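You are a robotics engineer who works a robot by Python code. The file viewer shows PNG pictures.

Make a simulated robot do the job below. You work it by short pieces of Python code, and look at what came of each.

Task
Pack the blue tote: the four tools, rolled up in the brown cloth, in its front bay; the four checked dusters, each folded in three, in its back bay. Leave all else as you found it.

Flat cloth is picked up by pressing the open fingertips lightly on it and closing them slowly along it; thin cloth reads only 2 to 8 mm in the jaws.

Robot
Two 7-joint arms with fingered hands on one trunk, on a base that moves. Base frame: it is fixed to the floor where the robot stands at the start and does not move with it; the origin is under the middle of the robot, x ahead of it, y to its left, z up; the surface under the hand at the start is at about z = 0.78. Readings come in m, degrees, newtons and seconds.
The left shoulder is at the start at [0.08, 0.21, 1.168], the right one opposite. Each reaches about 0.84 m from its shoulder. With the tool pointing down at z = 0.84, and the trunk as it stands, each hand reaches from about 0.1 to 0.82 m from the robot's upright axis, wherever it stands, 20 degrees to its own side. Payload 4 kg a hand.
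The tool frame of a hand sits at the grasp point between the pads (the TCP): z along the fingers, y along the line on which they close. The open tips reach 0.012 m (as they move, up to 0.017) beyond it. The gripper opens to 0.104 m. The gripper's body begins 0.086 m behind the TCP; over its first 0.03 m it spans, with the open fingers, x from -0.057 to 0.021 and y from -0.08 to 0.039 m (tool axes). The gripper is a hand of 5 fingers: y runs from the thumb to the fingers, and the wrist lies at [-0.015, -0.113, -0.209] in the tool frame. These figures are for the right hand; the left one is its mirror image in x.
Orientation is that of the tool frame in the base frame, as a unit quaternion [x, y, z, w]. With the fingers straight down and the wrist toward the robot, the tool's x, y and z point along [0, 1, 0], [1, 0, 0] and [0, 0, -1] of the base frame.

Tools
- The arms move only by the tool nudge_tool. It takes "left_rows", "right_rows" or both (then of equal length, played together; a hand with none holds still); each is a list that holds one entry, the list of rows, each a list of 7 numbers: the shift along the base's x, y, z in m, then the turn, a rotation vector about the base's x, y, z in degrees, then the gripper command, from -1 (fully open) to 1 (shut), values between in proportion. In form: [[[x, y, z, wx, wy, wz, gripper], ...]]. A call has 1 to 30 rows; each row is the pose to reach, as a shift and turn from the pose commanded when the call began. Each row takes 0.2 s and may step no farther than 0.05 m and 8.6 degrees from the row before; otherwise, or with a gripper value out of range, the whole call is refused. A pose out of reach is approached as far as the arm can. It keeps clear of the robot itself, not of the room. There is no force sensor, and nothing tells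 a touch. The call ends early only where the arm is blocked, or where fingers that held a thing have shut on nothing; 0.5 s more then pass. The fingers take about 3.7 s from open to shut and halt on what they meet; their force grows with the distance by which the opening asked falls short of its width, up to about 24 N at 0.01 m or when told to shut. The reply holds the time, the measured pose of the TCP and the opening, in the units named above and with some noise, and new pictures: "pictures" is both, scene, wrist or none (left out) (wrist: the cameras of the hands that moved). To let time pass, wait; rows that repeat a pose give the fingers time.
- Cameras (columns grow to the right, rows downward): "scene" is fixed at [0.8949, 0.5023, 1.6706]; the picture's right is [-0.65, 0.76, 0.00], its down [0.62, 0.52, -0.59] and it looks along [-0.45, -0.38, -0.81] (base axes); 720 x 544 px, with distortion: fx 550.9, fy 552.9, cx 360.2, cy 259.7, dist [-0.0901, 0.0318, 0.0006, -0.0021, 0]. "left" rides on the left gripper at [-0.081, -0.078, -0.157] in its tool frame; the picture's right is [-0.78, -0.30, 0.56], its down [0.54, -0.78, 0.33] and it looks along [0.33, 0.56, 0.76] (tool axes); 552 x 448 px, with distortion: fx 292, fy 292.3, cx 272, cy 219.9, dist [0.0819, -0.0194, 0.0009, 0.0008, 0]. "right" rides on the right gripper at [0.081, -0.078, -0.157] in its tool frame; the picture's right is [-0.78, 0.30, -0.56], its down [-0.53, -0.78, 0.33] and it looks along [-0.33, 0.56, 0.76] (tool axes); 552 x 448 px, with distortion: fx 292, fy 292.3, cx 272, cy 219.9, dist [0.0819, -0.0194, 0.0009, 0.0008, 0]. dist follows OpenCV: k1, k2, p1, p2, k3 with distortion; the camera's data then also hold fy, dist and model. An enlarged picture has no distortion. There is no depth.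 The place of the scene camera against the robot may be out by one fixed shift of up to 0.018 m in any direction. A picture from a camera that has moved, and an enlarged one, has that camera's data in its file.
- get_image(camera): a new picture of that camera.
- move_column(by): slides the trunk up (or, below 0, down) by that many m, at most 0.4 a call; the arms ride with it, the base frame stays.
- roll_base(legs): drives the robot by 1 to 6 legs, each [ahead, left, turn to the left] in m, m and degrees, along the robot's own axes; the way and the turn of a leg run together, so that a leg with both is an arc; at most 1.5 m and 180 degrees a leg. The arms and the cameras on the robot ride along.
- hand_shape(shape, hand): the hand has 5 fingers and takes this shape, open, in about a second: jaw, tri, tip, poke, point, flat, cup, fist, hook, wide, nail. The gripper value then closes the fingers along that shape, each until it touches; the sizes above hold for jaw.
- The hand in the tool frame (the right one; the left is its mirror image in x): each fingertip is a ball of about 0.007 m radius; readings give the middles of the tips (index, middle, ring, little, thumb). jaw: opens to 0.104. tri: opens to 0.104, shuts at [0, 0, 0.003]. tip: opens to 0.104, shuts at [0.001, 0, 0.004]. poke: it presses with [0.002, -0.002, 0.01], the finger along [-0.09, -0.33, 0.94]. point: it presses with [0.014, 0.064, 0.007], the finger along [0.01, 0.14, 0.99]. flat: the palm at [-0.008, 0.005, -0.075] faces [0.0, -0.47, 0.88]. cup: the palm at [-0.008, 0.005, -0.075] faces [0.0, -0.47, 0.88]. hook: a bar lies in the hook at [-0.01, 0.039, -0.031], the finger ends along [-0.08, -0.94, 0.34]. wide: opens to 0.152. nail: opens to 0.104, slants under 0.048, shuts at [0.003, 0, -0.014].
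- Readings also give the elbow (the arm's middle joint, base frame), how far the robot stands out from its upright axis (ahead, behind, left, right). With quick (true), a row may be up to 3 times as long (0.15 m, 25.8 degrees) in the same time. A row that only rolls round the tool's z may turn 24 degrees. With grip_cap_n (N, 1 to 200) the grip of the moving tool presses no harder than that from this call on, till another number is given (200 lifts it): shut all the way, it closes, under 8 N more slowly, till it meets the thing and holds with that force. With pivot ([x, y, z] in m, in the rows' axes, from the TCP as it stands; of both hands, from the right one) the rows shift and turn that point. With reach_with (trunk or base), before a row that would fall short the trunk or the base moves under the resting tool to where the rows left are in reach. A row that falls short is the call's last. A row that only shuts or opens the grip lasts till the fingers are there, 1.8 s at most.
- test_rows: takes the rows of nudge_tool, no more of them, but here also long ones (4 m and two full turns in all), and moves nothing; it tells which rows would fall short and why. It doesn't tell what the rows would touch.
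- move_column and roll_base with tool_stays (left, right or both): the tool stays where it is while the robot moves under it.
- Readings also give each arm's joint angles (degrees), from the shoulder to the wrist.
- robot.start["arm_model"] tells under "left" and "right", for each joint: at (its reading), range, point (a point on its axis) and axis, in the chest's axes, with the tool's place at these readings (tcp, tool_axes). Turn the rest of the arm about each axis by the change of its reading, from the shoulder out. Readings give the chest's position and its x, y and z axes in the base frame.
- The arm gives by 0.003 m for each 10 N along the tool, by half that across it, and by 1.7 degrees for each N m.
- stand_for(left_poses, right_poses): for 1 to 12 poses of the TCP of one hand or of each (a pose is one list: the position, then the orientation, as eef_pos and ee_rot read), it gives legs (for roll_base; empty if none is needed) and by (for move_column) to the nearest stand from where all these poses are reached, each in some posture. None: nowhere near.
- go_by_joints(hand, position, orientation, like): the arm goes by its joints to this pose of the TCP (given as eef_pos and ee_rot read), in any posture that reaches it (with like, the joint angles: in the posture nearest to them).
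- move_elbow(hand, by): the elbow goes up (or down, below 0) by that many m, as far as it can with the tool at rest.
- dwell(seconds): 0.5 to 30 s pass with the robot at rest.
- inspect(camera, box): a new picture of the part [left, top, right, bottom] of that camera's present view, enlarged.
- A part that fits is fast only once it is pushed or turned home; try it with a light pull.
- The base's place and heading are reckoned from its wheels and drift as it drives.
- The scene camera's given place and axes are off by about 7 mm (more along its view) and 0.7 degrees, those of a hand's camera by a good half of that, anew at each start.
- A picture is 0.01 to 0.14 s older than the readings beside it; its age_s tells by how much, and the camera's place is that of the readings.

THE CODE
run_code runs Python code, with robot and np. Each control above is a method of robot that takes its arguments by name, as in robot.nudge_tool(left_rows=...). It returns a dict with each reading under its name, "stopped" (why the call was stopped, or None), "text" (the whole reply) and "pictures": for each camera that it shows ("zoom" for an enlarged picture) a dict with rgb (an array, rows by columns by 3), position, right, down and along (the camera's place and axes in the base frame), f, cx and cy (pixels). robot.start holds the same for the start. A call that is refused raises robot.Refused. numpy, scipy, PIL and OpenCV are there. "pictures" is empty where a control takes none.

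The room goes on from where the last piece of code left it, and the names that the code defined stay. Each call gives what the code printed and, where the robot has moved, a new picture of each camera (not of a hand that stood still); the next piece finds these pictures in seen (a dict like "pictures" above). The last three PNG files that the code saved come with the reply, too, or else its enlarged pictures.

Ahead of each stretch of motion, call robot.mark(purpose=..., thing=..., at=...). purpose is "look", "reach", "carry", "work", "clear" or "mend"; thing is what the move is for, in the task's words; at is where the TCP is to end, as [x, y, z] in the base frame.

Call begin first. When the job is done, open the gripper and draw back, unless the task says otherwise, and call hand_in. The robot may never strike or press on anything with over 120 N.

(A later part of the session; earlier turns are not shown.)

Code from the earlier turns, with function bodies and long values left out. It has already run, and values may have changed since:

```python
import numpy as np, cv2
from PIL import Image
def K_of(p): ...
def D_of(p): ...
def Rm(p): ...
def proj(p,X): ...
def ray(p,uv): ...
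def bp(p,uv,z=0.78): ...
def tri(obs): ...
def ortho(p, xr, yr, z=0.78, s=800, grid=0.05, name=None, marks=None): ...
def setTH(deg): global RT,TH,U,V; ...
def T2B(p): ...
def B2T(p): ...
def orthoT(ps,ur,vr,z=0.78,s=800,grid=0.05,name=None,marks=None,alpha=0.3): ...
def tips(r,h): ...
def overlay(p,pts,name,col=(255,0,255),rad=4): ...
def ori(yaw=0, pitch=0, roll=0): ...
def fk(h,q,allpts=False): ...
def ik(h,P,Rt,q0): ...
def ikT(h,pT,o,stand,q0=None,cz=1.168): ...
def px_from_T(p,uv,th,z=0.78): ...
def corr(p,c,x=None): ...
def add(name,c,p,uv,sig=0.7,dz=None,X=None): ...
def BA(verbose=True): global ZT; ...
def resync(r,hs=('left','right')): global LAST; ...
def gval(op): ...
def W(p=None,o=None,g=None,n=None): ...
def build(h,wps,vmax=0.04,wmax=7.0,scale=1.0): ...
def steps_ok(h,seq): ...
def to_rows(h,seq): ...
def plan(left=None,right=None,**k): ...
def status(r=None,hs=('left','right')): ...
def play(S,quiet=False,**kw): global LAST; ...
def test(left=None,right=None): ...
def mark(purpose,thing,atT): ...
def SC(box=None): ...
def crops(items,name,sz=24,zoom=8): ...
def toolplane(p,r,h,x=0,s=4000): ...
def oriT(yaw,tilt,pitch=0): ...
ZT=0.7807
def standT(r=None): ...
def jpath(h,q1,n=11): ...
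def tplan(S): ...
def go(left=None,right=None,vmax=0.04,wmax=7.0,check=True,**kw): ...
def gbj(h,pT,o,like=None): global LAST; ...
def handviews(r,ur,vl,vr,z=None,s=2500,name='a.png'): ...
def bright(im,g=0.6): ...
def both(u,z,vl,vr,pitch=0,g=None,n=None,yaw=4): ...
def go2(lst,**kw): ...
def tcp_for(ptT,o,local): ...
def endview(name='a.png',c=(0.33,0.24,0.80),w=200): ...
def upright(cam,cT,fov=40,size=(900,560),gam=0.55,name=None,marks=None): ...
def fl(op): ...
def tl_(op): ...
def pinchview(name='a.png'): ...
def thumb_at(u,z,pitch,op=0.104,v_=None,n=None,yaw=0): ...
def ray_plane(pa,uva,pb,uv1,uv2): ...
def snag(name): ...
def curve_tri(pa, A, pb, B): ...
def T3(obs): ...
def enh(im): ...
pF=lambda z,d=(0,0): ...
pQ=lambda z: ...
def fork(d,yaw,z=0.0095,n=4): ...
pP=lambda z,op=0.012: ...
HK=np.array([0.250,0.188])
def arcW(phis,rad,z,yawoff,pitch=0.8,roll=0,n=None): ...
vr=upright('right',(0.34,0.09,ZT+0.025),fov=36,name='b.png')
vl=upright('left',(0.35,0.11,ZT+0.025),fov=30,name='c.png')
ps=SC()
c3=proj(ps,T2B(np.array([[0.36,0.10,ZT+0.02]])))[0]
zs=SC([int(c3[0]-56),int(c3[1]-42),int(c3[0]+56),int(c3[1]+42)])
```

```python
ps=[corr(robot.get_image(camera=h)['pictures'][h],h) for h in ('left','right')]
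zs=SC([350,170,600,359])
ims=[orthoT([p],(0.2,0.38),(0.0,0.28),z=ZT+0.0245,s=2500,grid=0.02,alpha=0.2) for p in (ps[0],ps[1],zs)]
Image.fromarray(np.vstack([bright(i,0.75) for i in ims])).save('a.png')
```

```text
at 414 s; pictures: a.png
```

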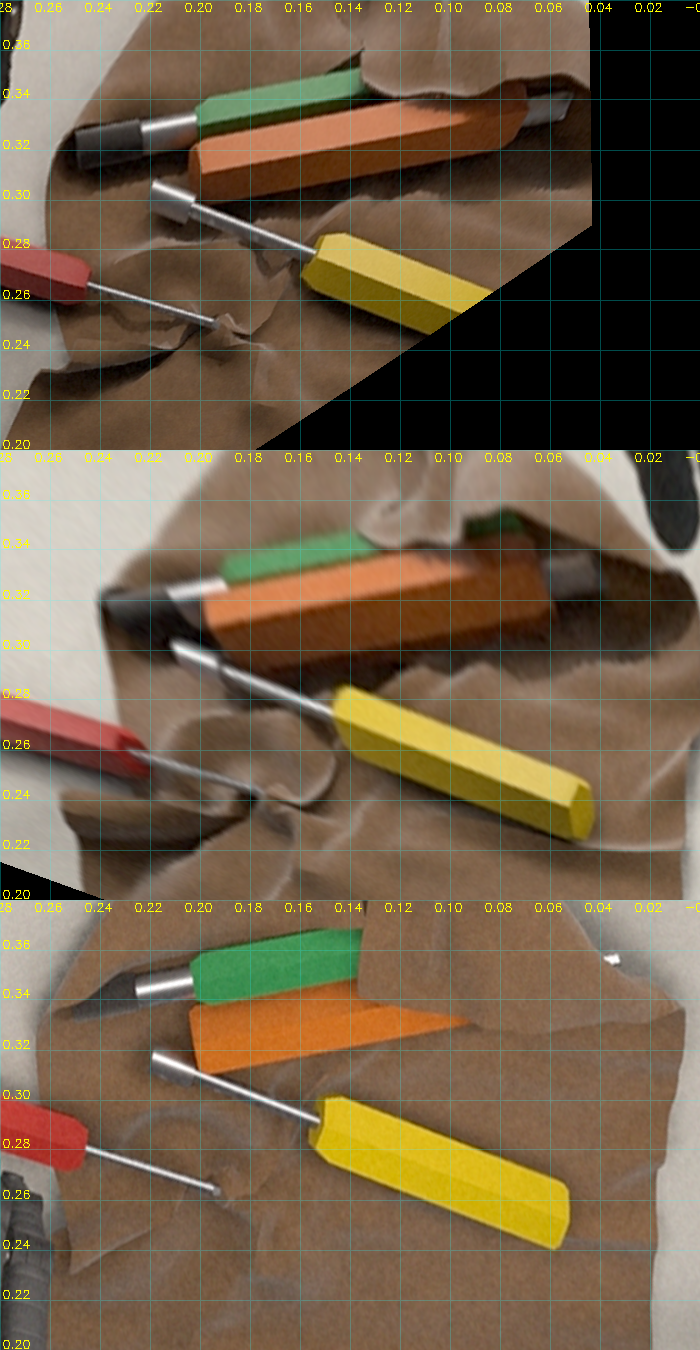

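```python
oY=ori(-20,0.8)
mark('mend','yellow tool',(0.2715,0.125,0.7945))
r=go(right=[W((0.255,0.06,ZT+0.085),ori(5,8),0.036,5),W((0.2705,0.125,ZT+0.055),oY,0.036,5),W((0.2705,0.125,0.7948),oY,0.036,4)],
     left=[W((0.30,0.39,ZT+0.09),ori(-10,3),0.04,6)],grip_cap_n=10)
handviews(r,(0.22,0.34),None,(0.04,0.2),z=ZT+0.015,name='b.png',s=4000)
```

```text
left T [0.2998 0.3898 0.871 ] err mm [-0.2 -0.2  0.3] deg 0.2 op 0.0389 q [-68. -13.  78. 115.  24. -72. -14.] elb [-0.09  0.41  0.95] tipz [0.0882 0.0872 0.0908 0.1039 0.0855]
right T [0.2706 0.1249 0.7947] err mm [ 0.1 -0.1 -0.1] deg 0.3 op 0.0322 q [-14.   6. -36.  94. -32. -85.  70.] elb [-0.03 -0.08  0.94] tipz [0.0089 0.0102 0.0148 0.0262 0.0104]
at 417 s; pictures: scene, right, left, b.png
```

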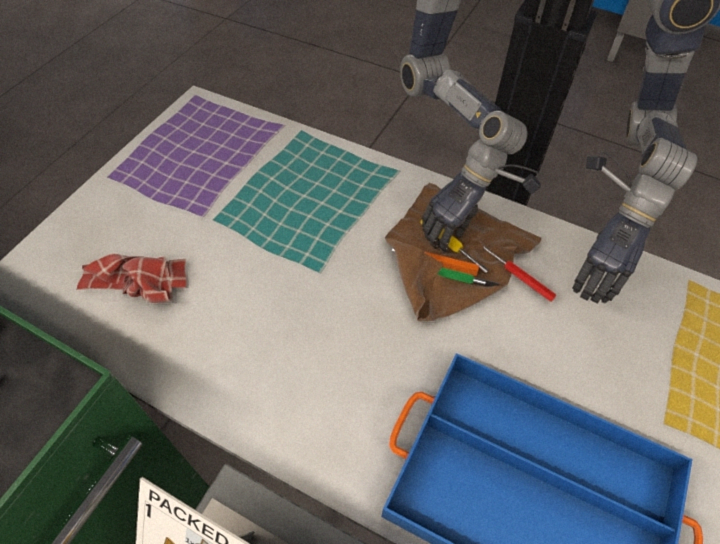

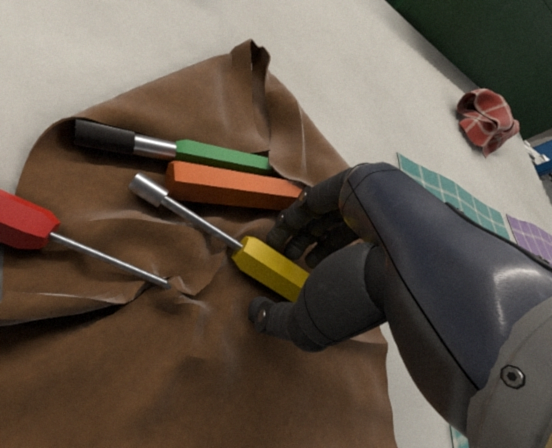

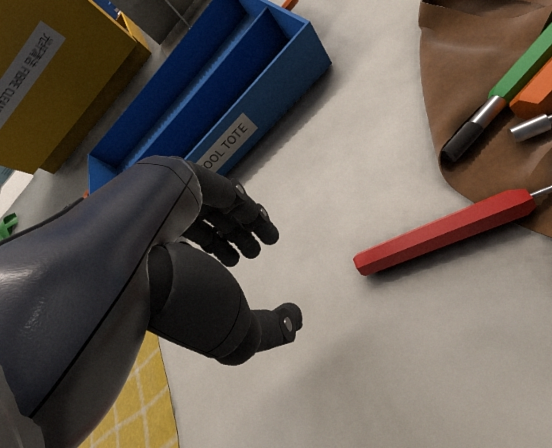

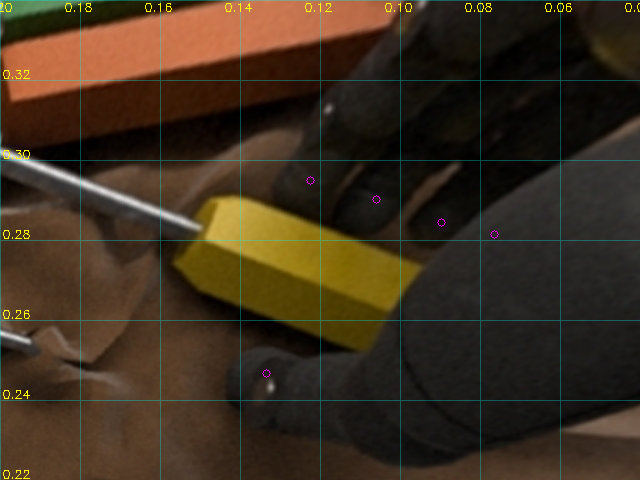

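```python
r=go(right=[W((0.2715,0.125,0.7942),oY,0.0,6),W(None,None,None,2)],grip_cap_n=9)
r=go(right=[W((0.2715,0.125,0.802),oY,0.0,2),W((0.275,0.122,0.83),oY,0.0,3)],grip_cap_n=9)
```

```text
right T [0.2716 0.125  0.7947] err mm [0.1 0.  0.5] deg 0.3 op 0.0218 q [-14.   6. -36.  94. -32. -85.  70.] elb [-0.03 -0.08  0.94] tipz [0.0105 0.0115 0.0148 0.0268 0.0101]
right T [0.2753 0.1221 0.83  ] err mm [ 0.3  0.1 -0. ] deg 0.3 op 0.0218 q [-15.   8. -36.  99. -31. -91.  66.] elb [-0.02 -0.08  0.94] tipz [0.0456 0.0463 0.0493 0.0621 0.0454]
at 420 s; pictures: scene, right
```

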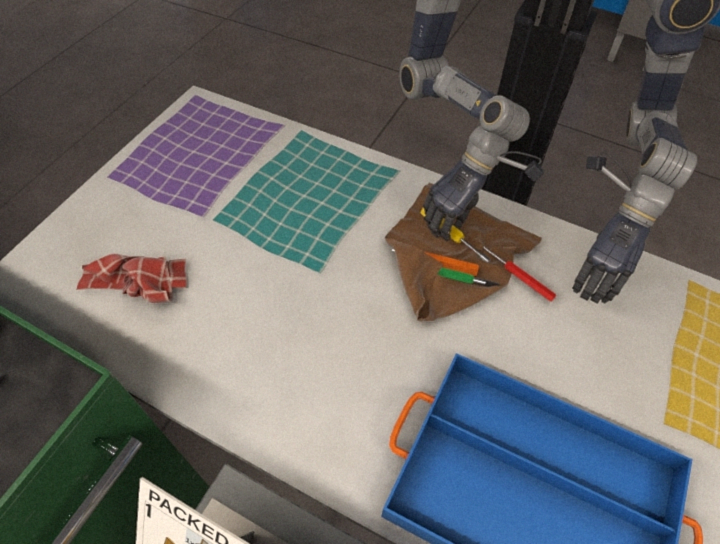

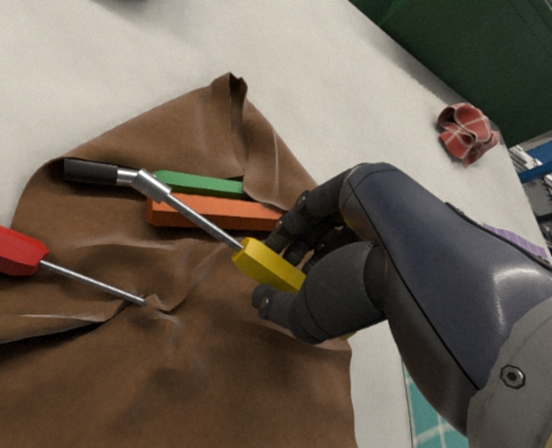

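```python
oO=ori(10,0.8)
mark('mend','yellow tool',(0.55,-0.02,0.7925))
R=[W((0.36,0.05,0.86),ori(-12,1),0.0,4),W((0.50,-0.01,0.85),ori(-3,1),0.0,5),W((0.55,-0.02,0.815),ori(0,0.8),0.0,3),W((0.55,-0.02,0.793),ori(0,0.8),0.0,3)]
L=[W(None,None,0.036,5),W((0.31,0.25,ZT+0.085),ori(3,1),0.036,5),W((0.3135,0.165,ZT+0.055),oO,0.036,5)]
r=go(left=L,right=R,grip_cap_n=9)
handviews(r,(0.26,0.38),(0.06,0.26),None,z=ZT+0.0245,name='b.png',s=4000)
```

```text
left T [0.3136 0.1652 0.8354] err mm [ 0.1  0.2 -0.3] deg 0.4 op 0.037 q [-82.  13.  51.  98. -34. -76.  39.] elb [-0.06  0.29  0.94] tipz [0.0516 0.0515 0.0555 0.0673 0.0506]
right T [ 0.5503 -0.0205  0.7937] err mm [ 0.3 -0.5  0.7] deg 0.3 op 0.0229 q [  5.  41. -21.  47.   5. -50.  14.] elb [ 0.14 -0.09  1.  ] tipz [0.0092 0.01   0.013  0.0258 0.0106]
at 425 s; pictures: scene, right, left, b.png
```

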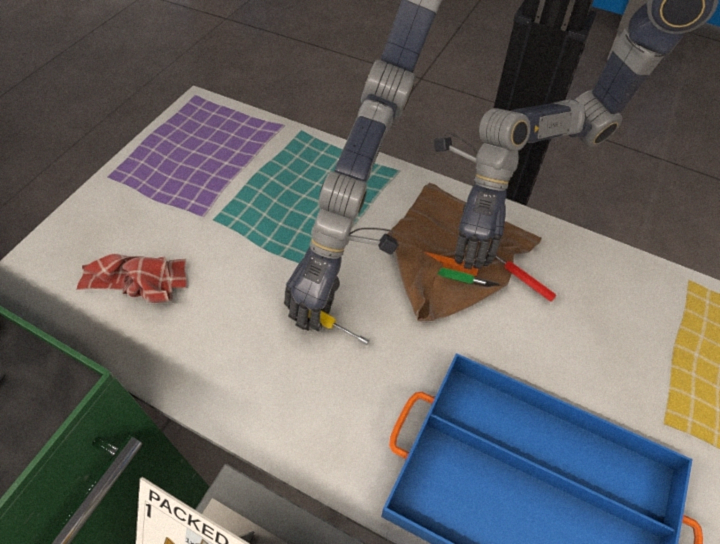

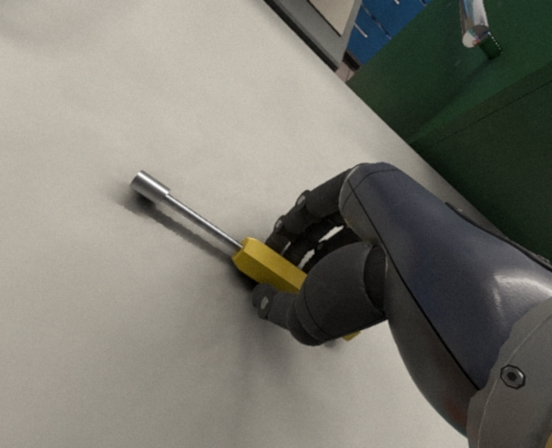

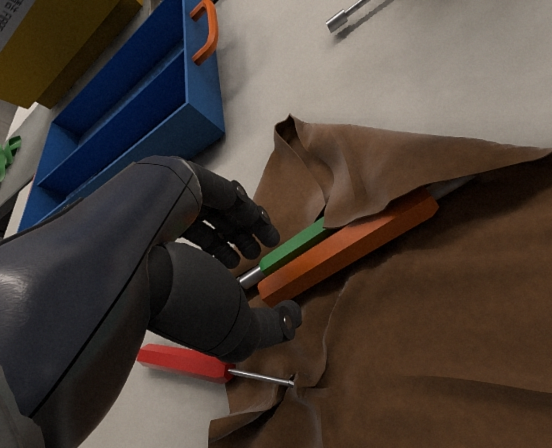

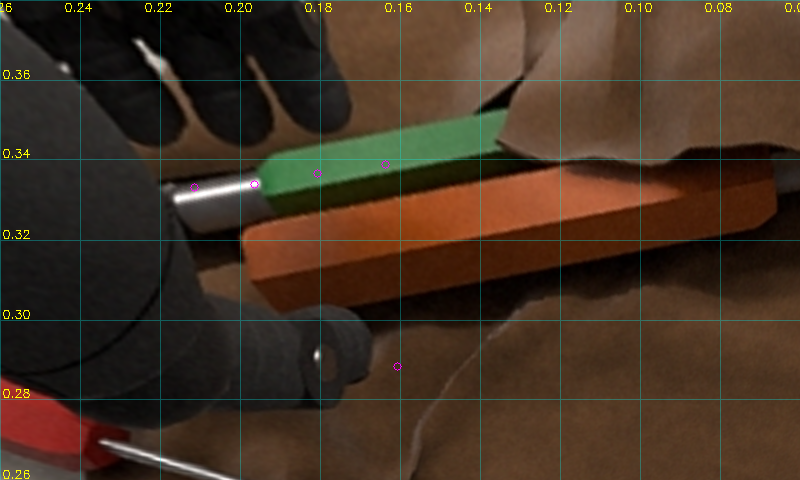

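```python
d10=np.array([np.cos(np.radians(10)),np.sin(np.radians(10))])
def pO(off,z): p=np.array([0.3135,0.165])+(off-0.016)*d10; return (p[0],p[1],ZT+z)
mark('mend','orange tool',pO(-0.012,0.0138))
L=[W(pO(0.015,0.033),oO,0.036,3),W(pO(0.006,0.031),oO,0.036,2),W(pO(-0.003,0.024),oO,0.036,2),W(pO(-0.012,0.0142),oO,0.036,3)]
R=[W((0.55,-0.02,0.7922),None,0.036,3),W((0.545,-0.025,0.84),None,0.04,3),W((0.46,-0.10,0.87),ori(5,5),0.044,4)]
r=go(left=L,right=R,grip_cap_n=9)
handviews(r,(0.24,0.38),(0.04,0.26),None,z=ZT+0.02,name='b.png',s=4000)
```

```text
left T [0.2855 0.1601 0.7954] err mm [-0.4 -0.1  0.5] deg 0.4 op 0.0366 q [-88.   4.  48.  96. -32. -74.  51.] elb [-0.06  0.34  0.94] tipz [0.0116 0.0115 0.0155 0.0273 0.0106]
right T [ 0.4598 -0.1009  0.87  ] err mm [-0.2 -0.9  0. ] deg 0.2 op 0.0433 q [ 22.  24. -18.  85.  13. -66.  -8.] elb [ 0.05 -0.12  0.96] tipz [0.0887 0.0878 0.0911 0.1043 0.0838]
at 428 s; pictures: scene, right, left, b.png
```

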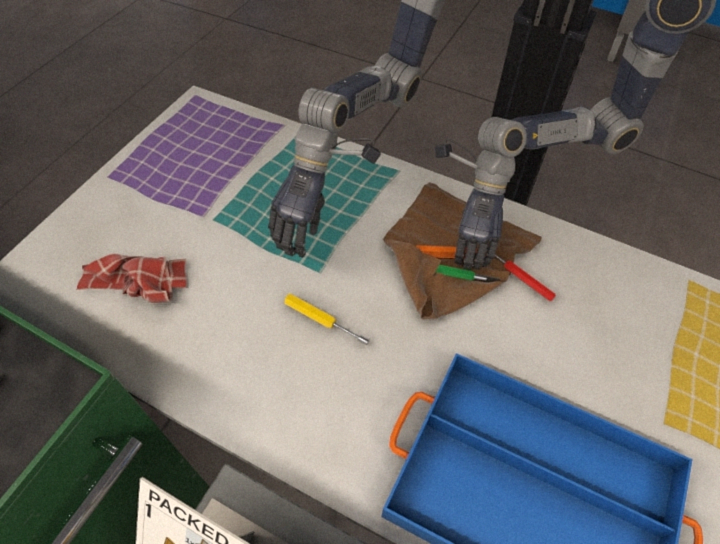

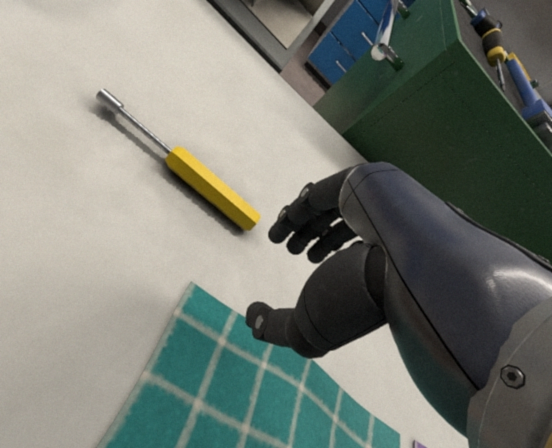

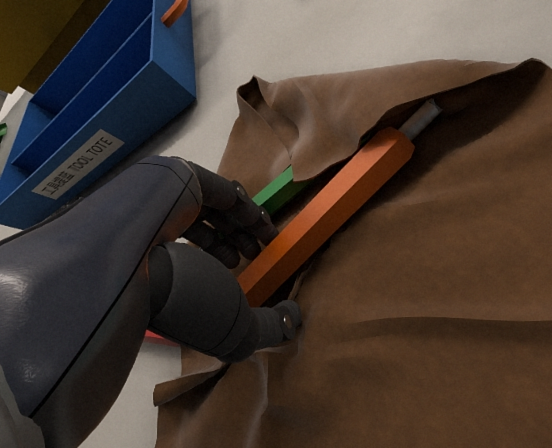

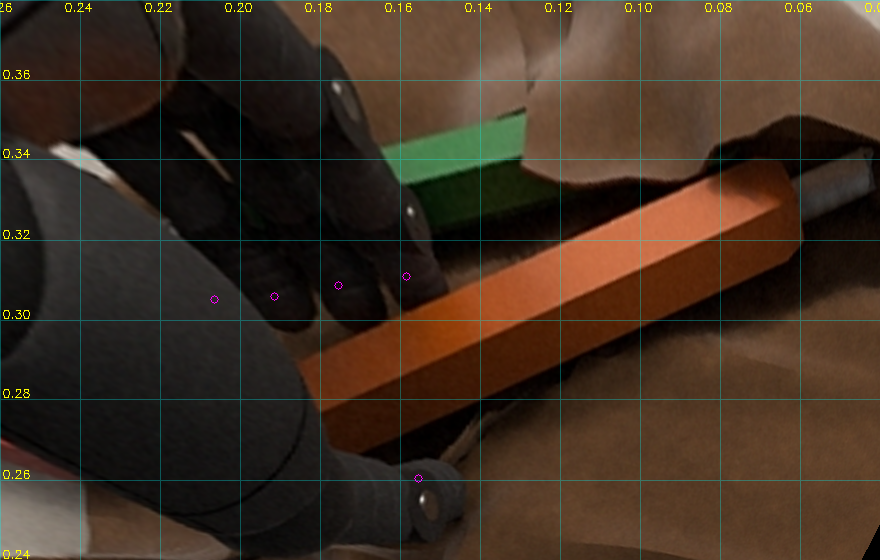

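```python
oO2=ori(23,0.8)
r=go(left=[W((0.2885,0.155,0.7944),oO2,0.028,3),W(None,None,0.0,4),W(None,None,None,1)],grip_cap_n=9)
r=go(left=[W((0.2865,0.16,0.806),oO2,0.0,2),W((0.277,0.19,0.815),oO2,0.0,4)],grip_cap_n=9)
vl=upright('left',(0.33,0.07,ZT+0.02),fov=36,name='c.png')
zs=SC([350,170,600,359]); Image.fromarray(bright(zs['rgb'],0.7)).save('a.png')
```

```text
left T [0.2883 0.1556 0.7949] err mm [-0.2  0.6  0.5] deg 0.2 op 0.0222 q [-86.  11.  48.  91. -41. -80.  62.] elb [-0.06  0.3   0.94] tipz [0.0101 0.0118 0.014  0.0262 0.0113]
left T [0.2767 0.1905 0.8151] err mm [-0.3  0.5  0.1] deg 0.2 op 0.0218 q [-87.   4.  47. 100. -36. -84.  61.] elb [-0.06  0.34  0.94] tipz [0.0303 0.0312 0.0345 0.0464 0.0311]
at 432 s; pictures: scene, left, c.png, a.png
```

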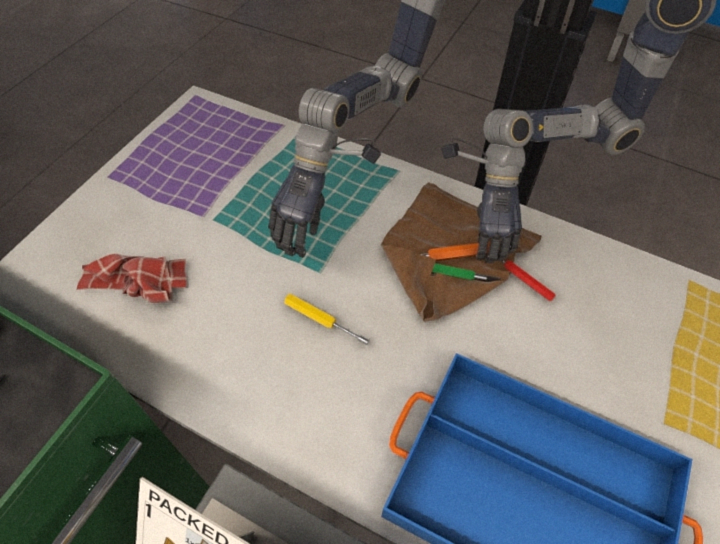

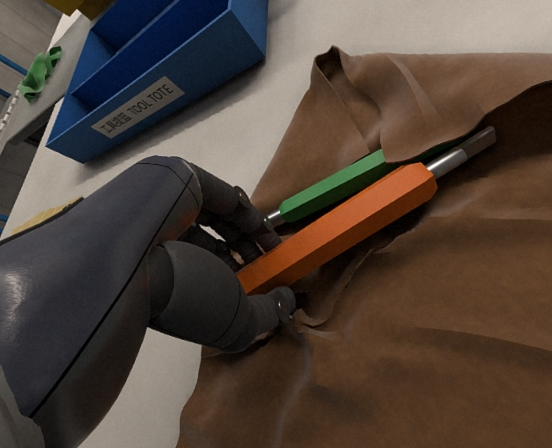

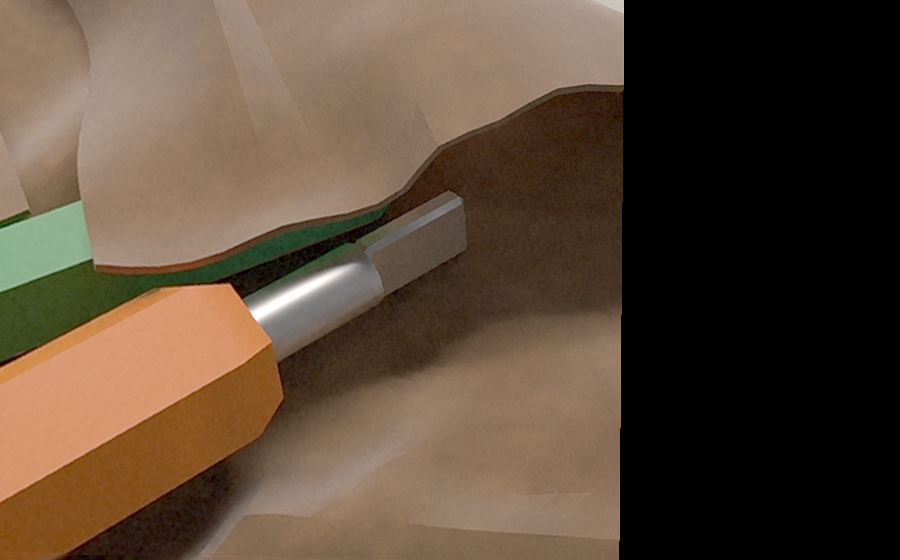

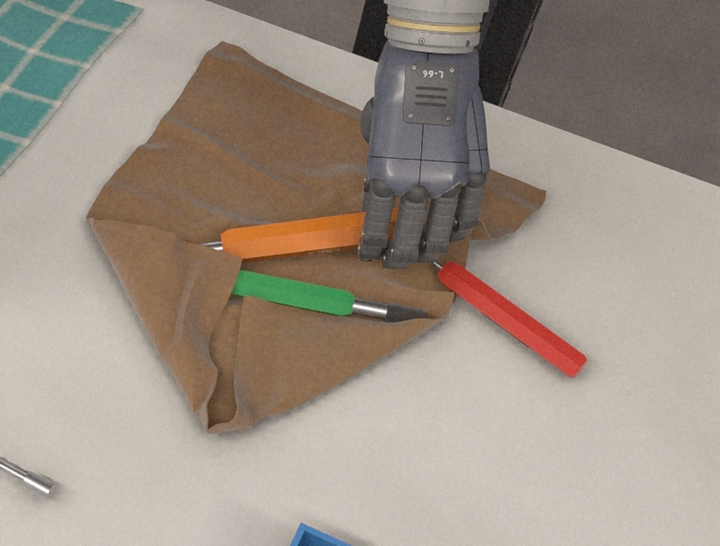

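```python
mark('mend','orange tool',(0.385,0.48,0.7925))
r=go(left=[W((0.272,0.225,0.835),ori(20,0.8),0.0,3),W((0.33,0.38,0.85),ori(8,0.8),0.0,5),W((0.385,0.48,0.82),ori(0,0.8),0.0,4),W((0.385,0.48,0.7928),ori(0,0.8),0.0,3)],grip_cap_n=9)
zs=SC([350,170,600,359])
print(B2T(bp(zs,np.array([[240,281],[350,303],[425,315]]),z=ZT+0.0125)))
mark('mend','green tool',(0.335,0.175,0.794))
r=go(left=[W((0.385,0.48,0.7922),None,0.036,3),W((0.383,0.475,0.84),None,0.034,3),W((0.35,0.30,0.86),ori(5,0.8),0.032,5),W((0.333,0.175,ZT+0.055),ori(10,0.8),0.03,5)],grip_cap_n=9)
handviews(r,(0.28,0.40),(0.06,0.28),None,z=ZT+0.021,name='b.png',s=4000)
```

```text
left T [0.3849 0.4806 0.7925] err mm [-0.1  0.6 -0.3] deg 0.2 op 0.0226 q [-24.  26.  68.  84.   4. -67. -49.] elb [0.06 0.28 0.96] tipz [0.0086 0.0085 0.0118 0.0237 0.0103]
[[0.3475 0.1236 0.7932]
 [0.3288 0.1984 0.7932]
 [0.3138 0.2478 0.7932]]
left T [0.3322 0.1748 0.836 ] err mm [-0.8 -0.2  0.3] deg 0.2 op 0.03 q [-90.  22.  71.  96. -38. -69.  27.] elb [-0.07  0.24  0.96] tipz [0.0518 0.0515 0.0555 0.068  0.0517]
at 440 s; pictures: scene, left, b.png
```

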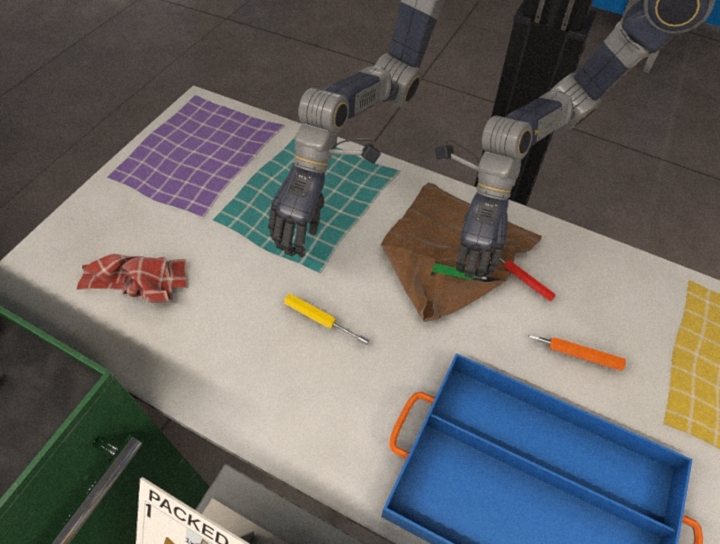

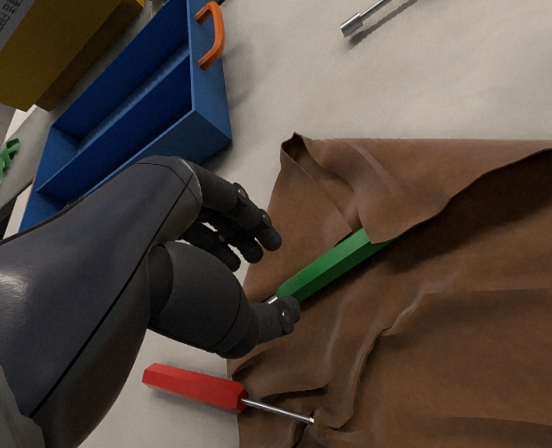

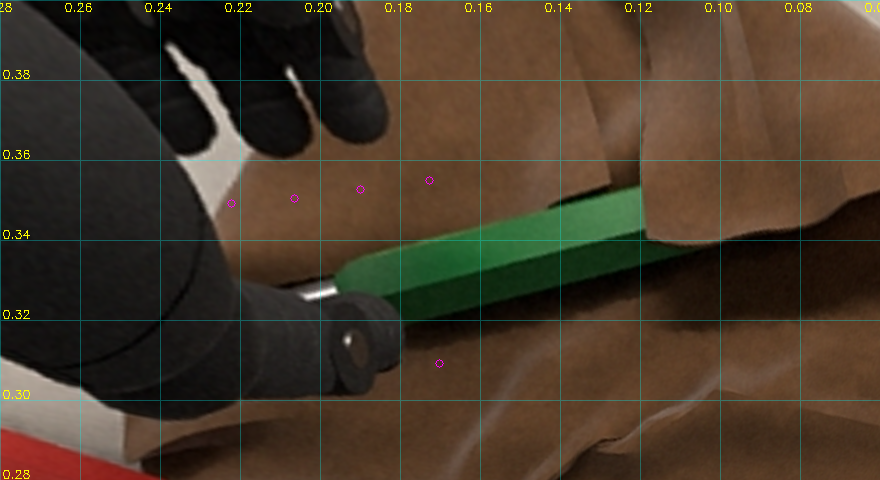

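```python
oG=ori(14,0.8); d14=np.array([np.cos(np.radians(14)),np.sin(np.radians(14))])
def pG(off,z): p=np.array([0.338,0.16])+(off-0.0225)*d14; return (p[0],p[1],ZT+z)
r=go(left=[W(pG(0.018,0.04),oG,0.03,2),W(pG(0.0175,0.0245),oG,0.03,2),W(pG(-0.002,0.0215),ori(16,0.8),0.03,3),W(pG(-0.004,0.0138),ori(16,0.8),0.03,2)],grip_cap_n=9)
handviews(r,(0.26,0.38),(0.06,0.28),None,z=ZT+0.018,name='b.png',s=4000)
```

```text
left T [0.3121 0.1534 0.7944] err mm [-0.2 -0.2 -0.1] deg 0.2 op 0.03 q [-93.  17.  64.  89. -42. -70.  48.] elb [-0.07  0.27  0.95] tipz [0.0103 0.0099 0.0139 0.0264 0.0101]
at 443 s; pictures: scene, left, b.png
```

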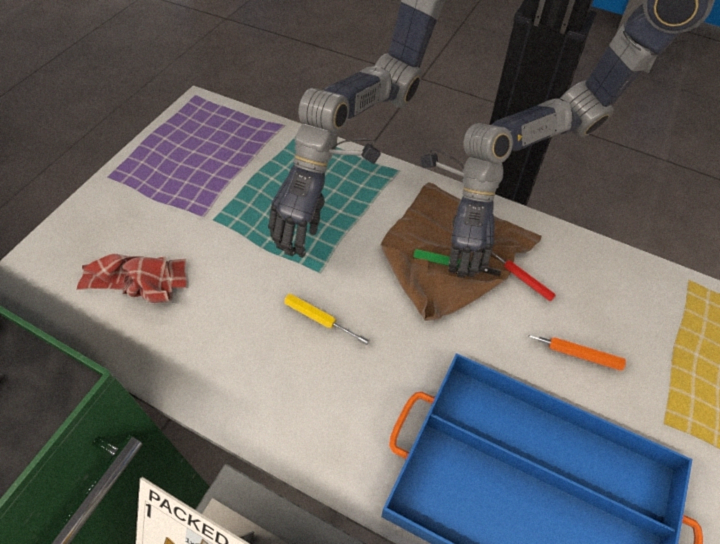

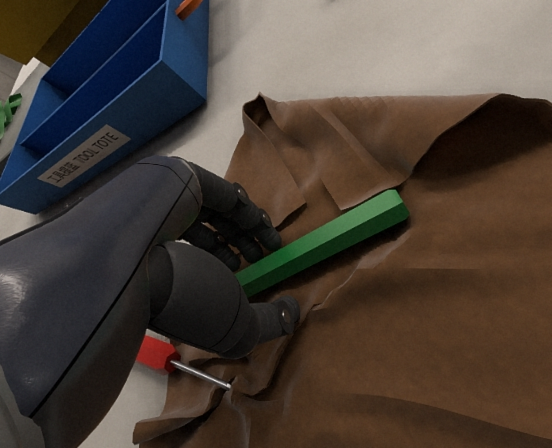

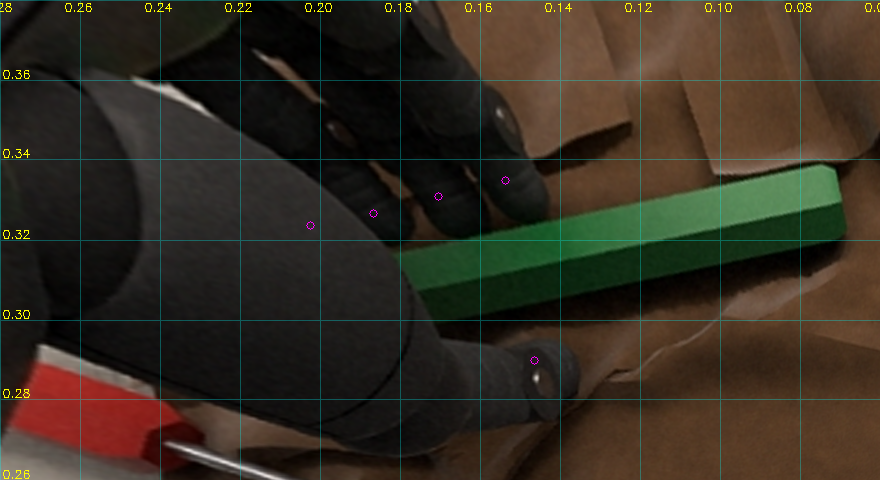

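```python
oG=ori(13,0.8)
r=go(left=[W((0.3145,0.154,0.7936),oG,0.0,6),W(None,None,None,1)],grip_cap_n=9)
r=go(left=[W((0.3145,0.154,0.802),oG,0.0,2),W((0.318,0.165,0.83),oG,0.0,3)],grip_cap_n=9)
if r['left_opening']>0.014:
    mark('mend','green tool',(0.445,0.43,0.792))
    L=[W((0.37,0.29,0.85),ori(7,0.8),0.0,4),W((0.445,0.43,0.825),ori(0,0.8),0.0,5),W((0.445,0.43,0.7922),ori(0,0.8),0.0,4)]
    R=[W(None,None,None,3),W((0.30,-0.03,0.87),ori(5,3),0.044,5),W((0.19,0.03,0.85),ori(4,1),0.044,5)]
    r=go(left=L,right=R,grip_cap_n=9)
    zs=SC([350,170,600,359])
    orthoT([zs],(0.1,0.5),(-0.06,0.38),z=ZT+0.003,s=2000,grid=0.02,name='b.png',alpha=0.15)
    handviews(r,(0.10,0.26),None,(-0.04,0.2),z=ZT+0.003,name='c.png',s=3500)
```

```text
left T [0.3141 0.1541 0.7945] err mm [-0.4  0.1  0.9] deg 0.4 op 0.0129 q [-91.  15.  61.  90. -39. -69.  45.] elb [-0.07  0.28  0.95] tipz [0.0097 0.0098 0.0137 0.0259 0.0107]
left T [0.3173 0.1652 0.8298] err mm [-0.7  0.2 -0.2] deg 0.3 op 0.0126 q [-89.  17.  61.  96. -38. -74.  39.] elb [-0.06  0.27  0.95] tipz [0.0448 0.0451 0.0491 0.0612 0.046 ]
at 446 s; pictures: scene, left
```

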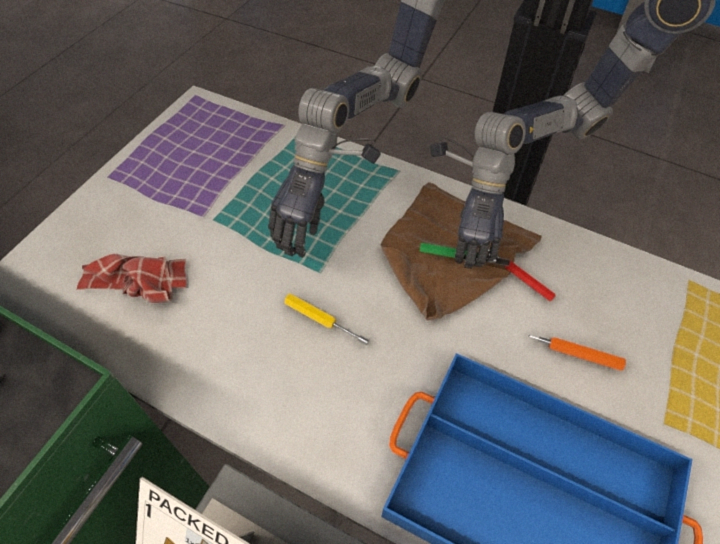

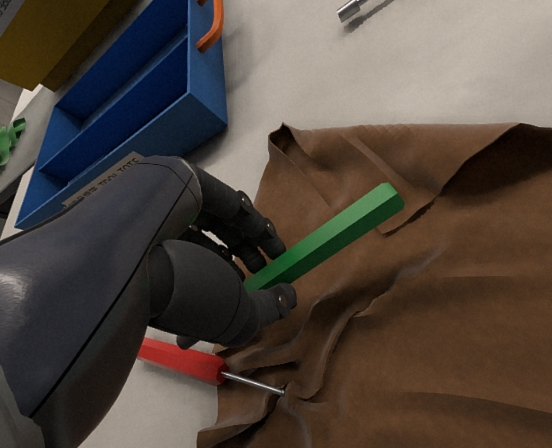

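```python
mark('mend','green tool',(0.445,0.43,0.792))
L=[W((0.38,0.27,0.835),ori(7,0.8),0.0,4),W((0.445,0.43,0.815),ori(0,0.8),0.0,6),W((0.445,0.43,0.793),ori(0,0.8),0.0,3)]
R=[W(None,None,None,3),W((0.30,-0.03,0.87),ori(5,3),0.044,5),W((0.19,0.03,0.85),ori(4,1),0.044,5)]
r=go(left=L,right=R,grip_cap_n=9)
zs=SC([350,170,600,359])
orthoT([zs],(0.1,0.5),(-0.06,0.38),z=ZT+0.003,s=2000,grid=0.02,name='b.png',alpha=0.15)
handviews(r,(0.10,0.30),None,(-0.04,0.3),z=ZT+0.003,name='c.png',s=2800)
```

```text
left T [0.4446 0.4308 0.7941] err mm [-0.4  0.8  1.1] deg 0.3 op 0.0126 q [-24.  32.  61.  75.  -4. -60. -39.] elb [0.08 0.27 0.98] tipz [0.0091 0.0095 0.0134 0.0254 0.0102]
right T [0.1904 0.03   0.8506] err mm [0.4 0.  0.6] deg 0.4 op 0.0433 q [ 14. -32. -30. 128. -20. -60.   7.] elb [-0.22 -0.04  0.99] tipz [0.0674 0.0665 0.0697 0.0828 0.0663]
at 449 s; pictures: scene, right, left, b.png, c.png
```

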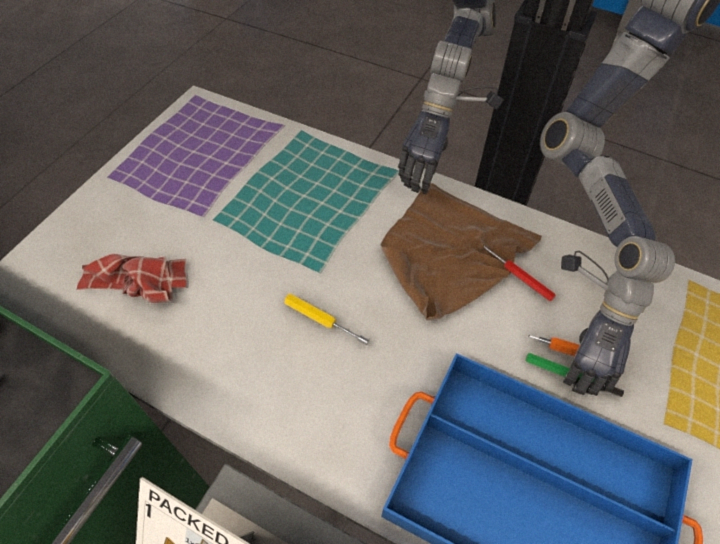

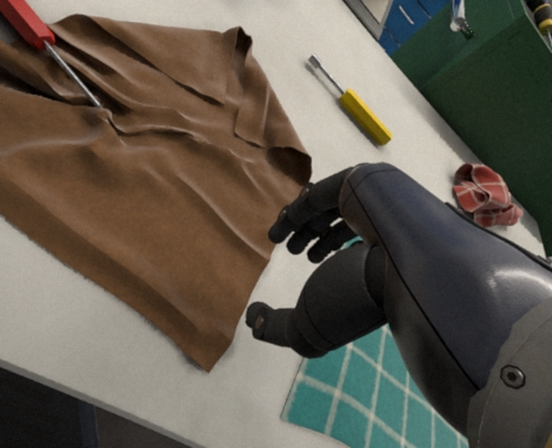

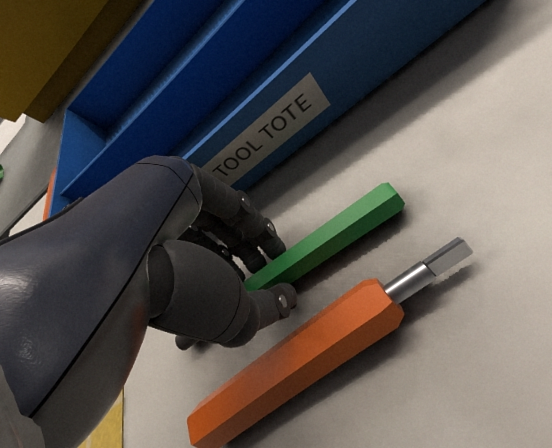

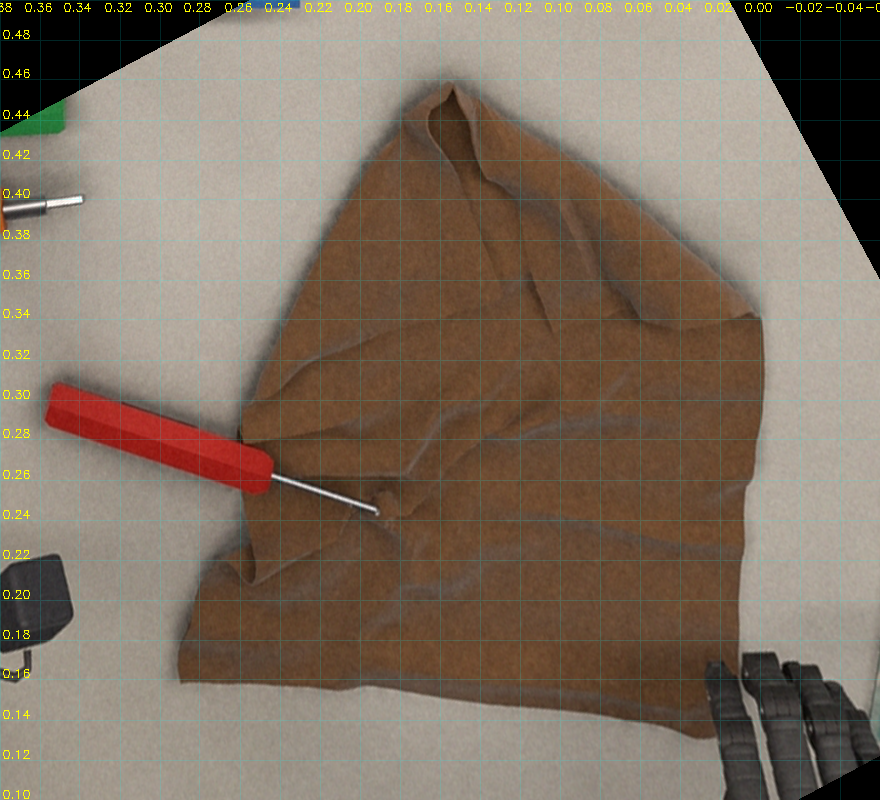

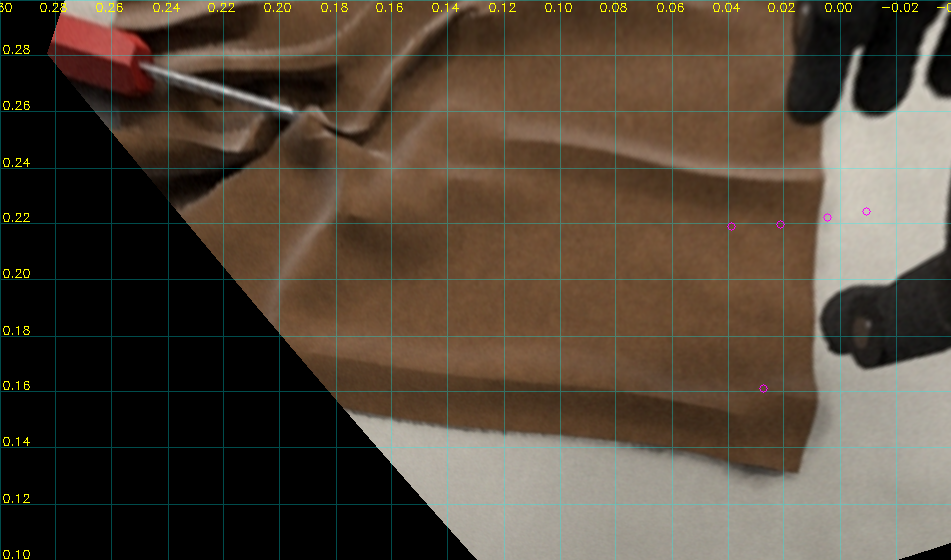

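```python
oR=ori(-17,0.8)
mark('mend','red tool',(0.283,0.292,0.792))
L=[W((0.445,0.43,0.7922),None,0.03,3),W((0.443,0.428,0.84),None,0.034,3),W((0.34,0.33,0.855),ori(-10,0.8),0.036,4),W((0.283,0.292,ZT+0.05),oR,0.036,4)]
R=[W(None,None,None,4),W((0.19,-0.02,ZT+0.05),ori(28,22),0.044,8)]
r=go(left=L,right=R,grip_cap_n=9)
handviews(r,(0.22,0.34),(0.16,0.38),None,z=ZT+0.0185,name='b.png',s=4000)
vr=upright('right',(0.25,0.19,ZT+0.012),fov=14,name='c.png')
```

```text
left T [0.2819 0.2927 0.8313] err mm [-1.1  0.7  0.6] deg 0.2 op 0.0366 q [-65. -15.  53. 113.  13. -65.  -1.] elb [-0.1   0.42  0.95] tipz [0.0466 0.0466 0.0509 0.0625 0.0471]
right T [ 0.1902 -0.0206  0.8309] err mm [ 0.2 -0.6  0.2] deg 0.2 op 0.0433 q [-38. -50.  22. 118.  53. -16. -40.] elb [-0.24 -0.21  1.06] tipz [0.0582 0.0571 0.0606 0.0732 0.0364]
at 453 s; pictures: scene, right, left, b.png, c.png
```

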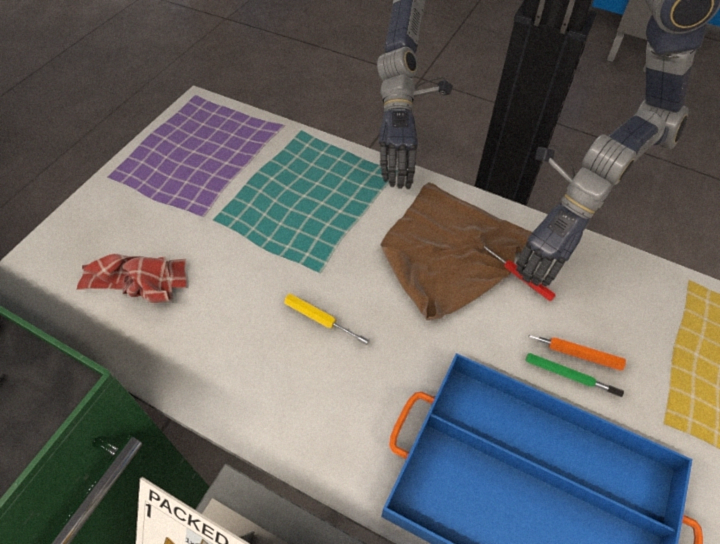

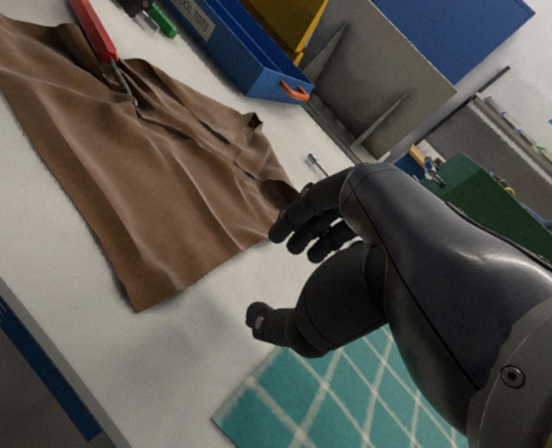

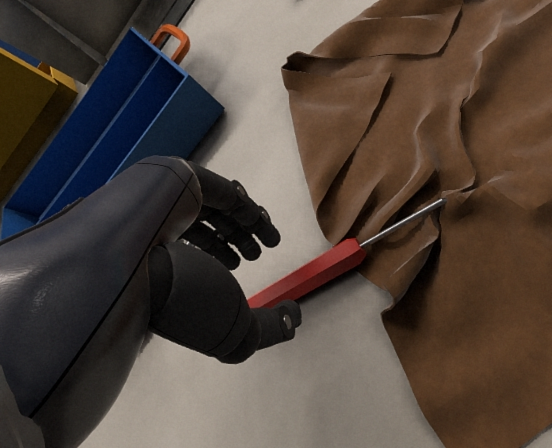

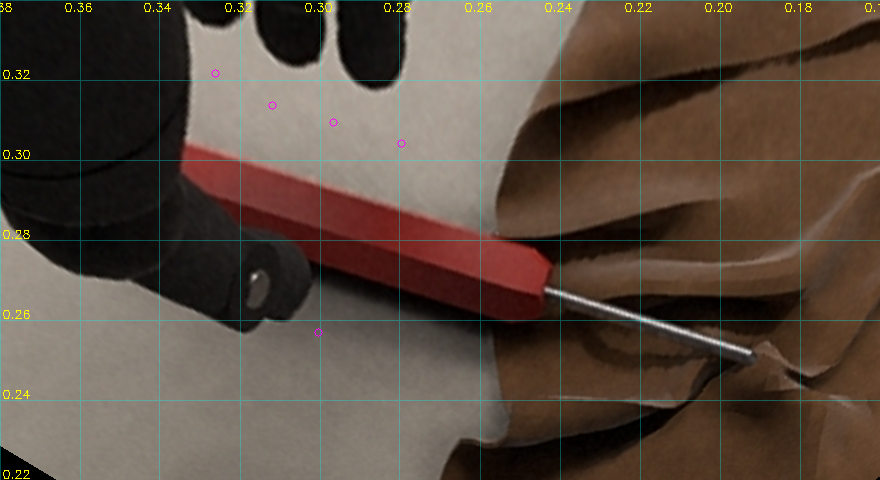

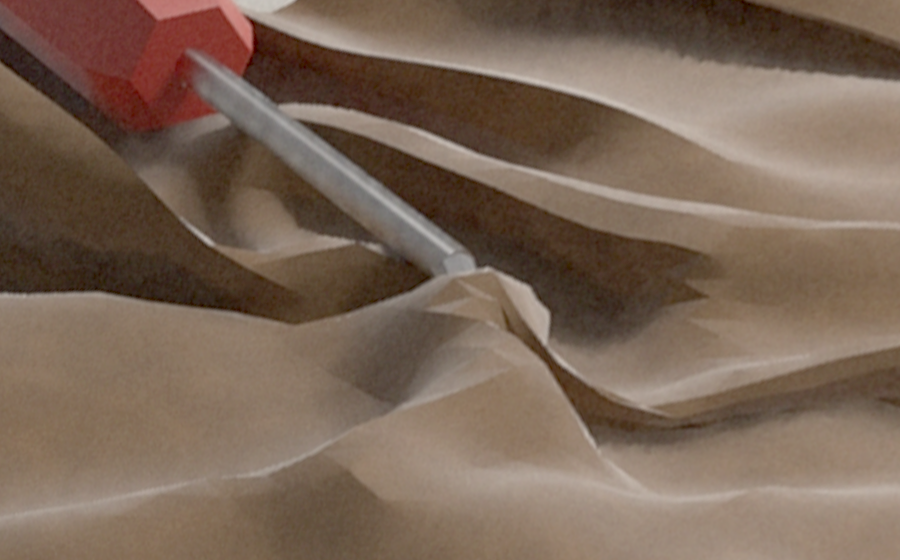

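```python
r=go(left=[W((0.286,0.292,0.7918),oR,0.034,4),W(None,None,0.0,6),W(None,None,None,1)],grip_cap_n=9)
HK3=np.array([0.2525,0.188,ZT+0.0105]); dR=np.array([np.cos(np.radians(73)),np.sin(np.radians(73)),0]); LR=0.1095
def redW(hk,al,n=None,phi=73):
    d=np.array([np.cos(np.radians(phi))*np.cos(np.radians(al)),np.sin(np.radians(phi))*np.cos(np.radians(al)),np.sin(np.radians(al))])
    return W(np.array(hk)+LR*d+[0,0,0.0006],ori(phi-90,0.8,al),0.0,n)
r=go(left=[redW(HK3+[0,0,0.003],10,3),redW(HK3+[0,0,0.008],30,4),redW(HK3+[0,0,0.035],30,4)],grip_cap_n=9)
vr=upright('right',(0.2525,0.19,ZT+0.035),fov=22,name='c.png')
vl=upright('left',(0.2525,0.19,ZT+0.035),fov=26,name='b.png')
```

```text
left T [0.2855 0.2932 0.7927] err mm [-0.5  1.2  0.9] deg 0.2 op 0.02 q [-64. -17.  50. 106.  13. -57.  -0.] elb [-0.1   0.43  0.96] tipz [0.0083 0.0085 0.0123 0.0246 0.0103]
left T [0.2792 0.2793 0.8821] err mm [-1.1  0.6  0.6] deg 0.1 op 0.0196 q [-71.  -7.  35. 117. -32. -81.   6.] elb [-0.08  0.39  0.94] tipz [0.0962 0.1031 0.1145 0.134  0.0992]
at 459 s; pictures: scene, left, c.png, b.png
```

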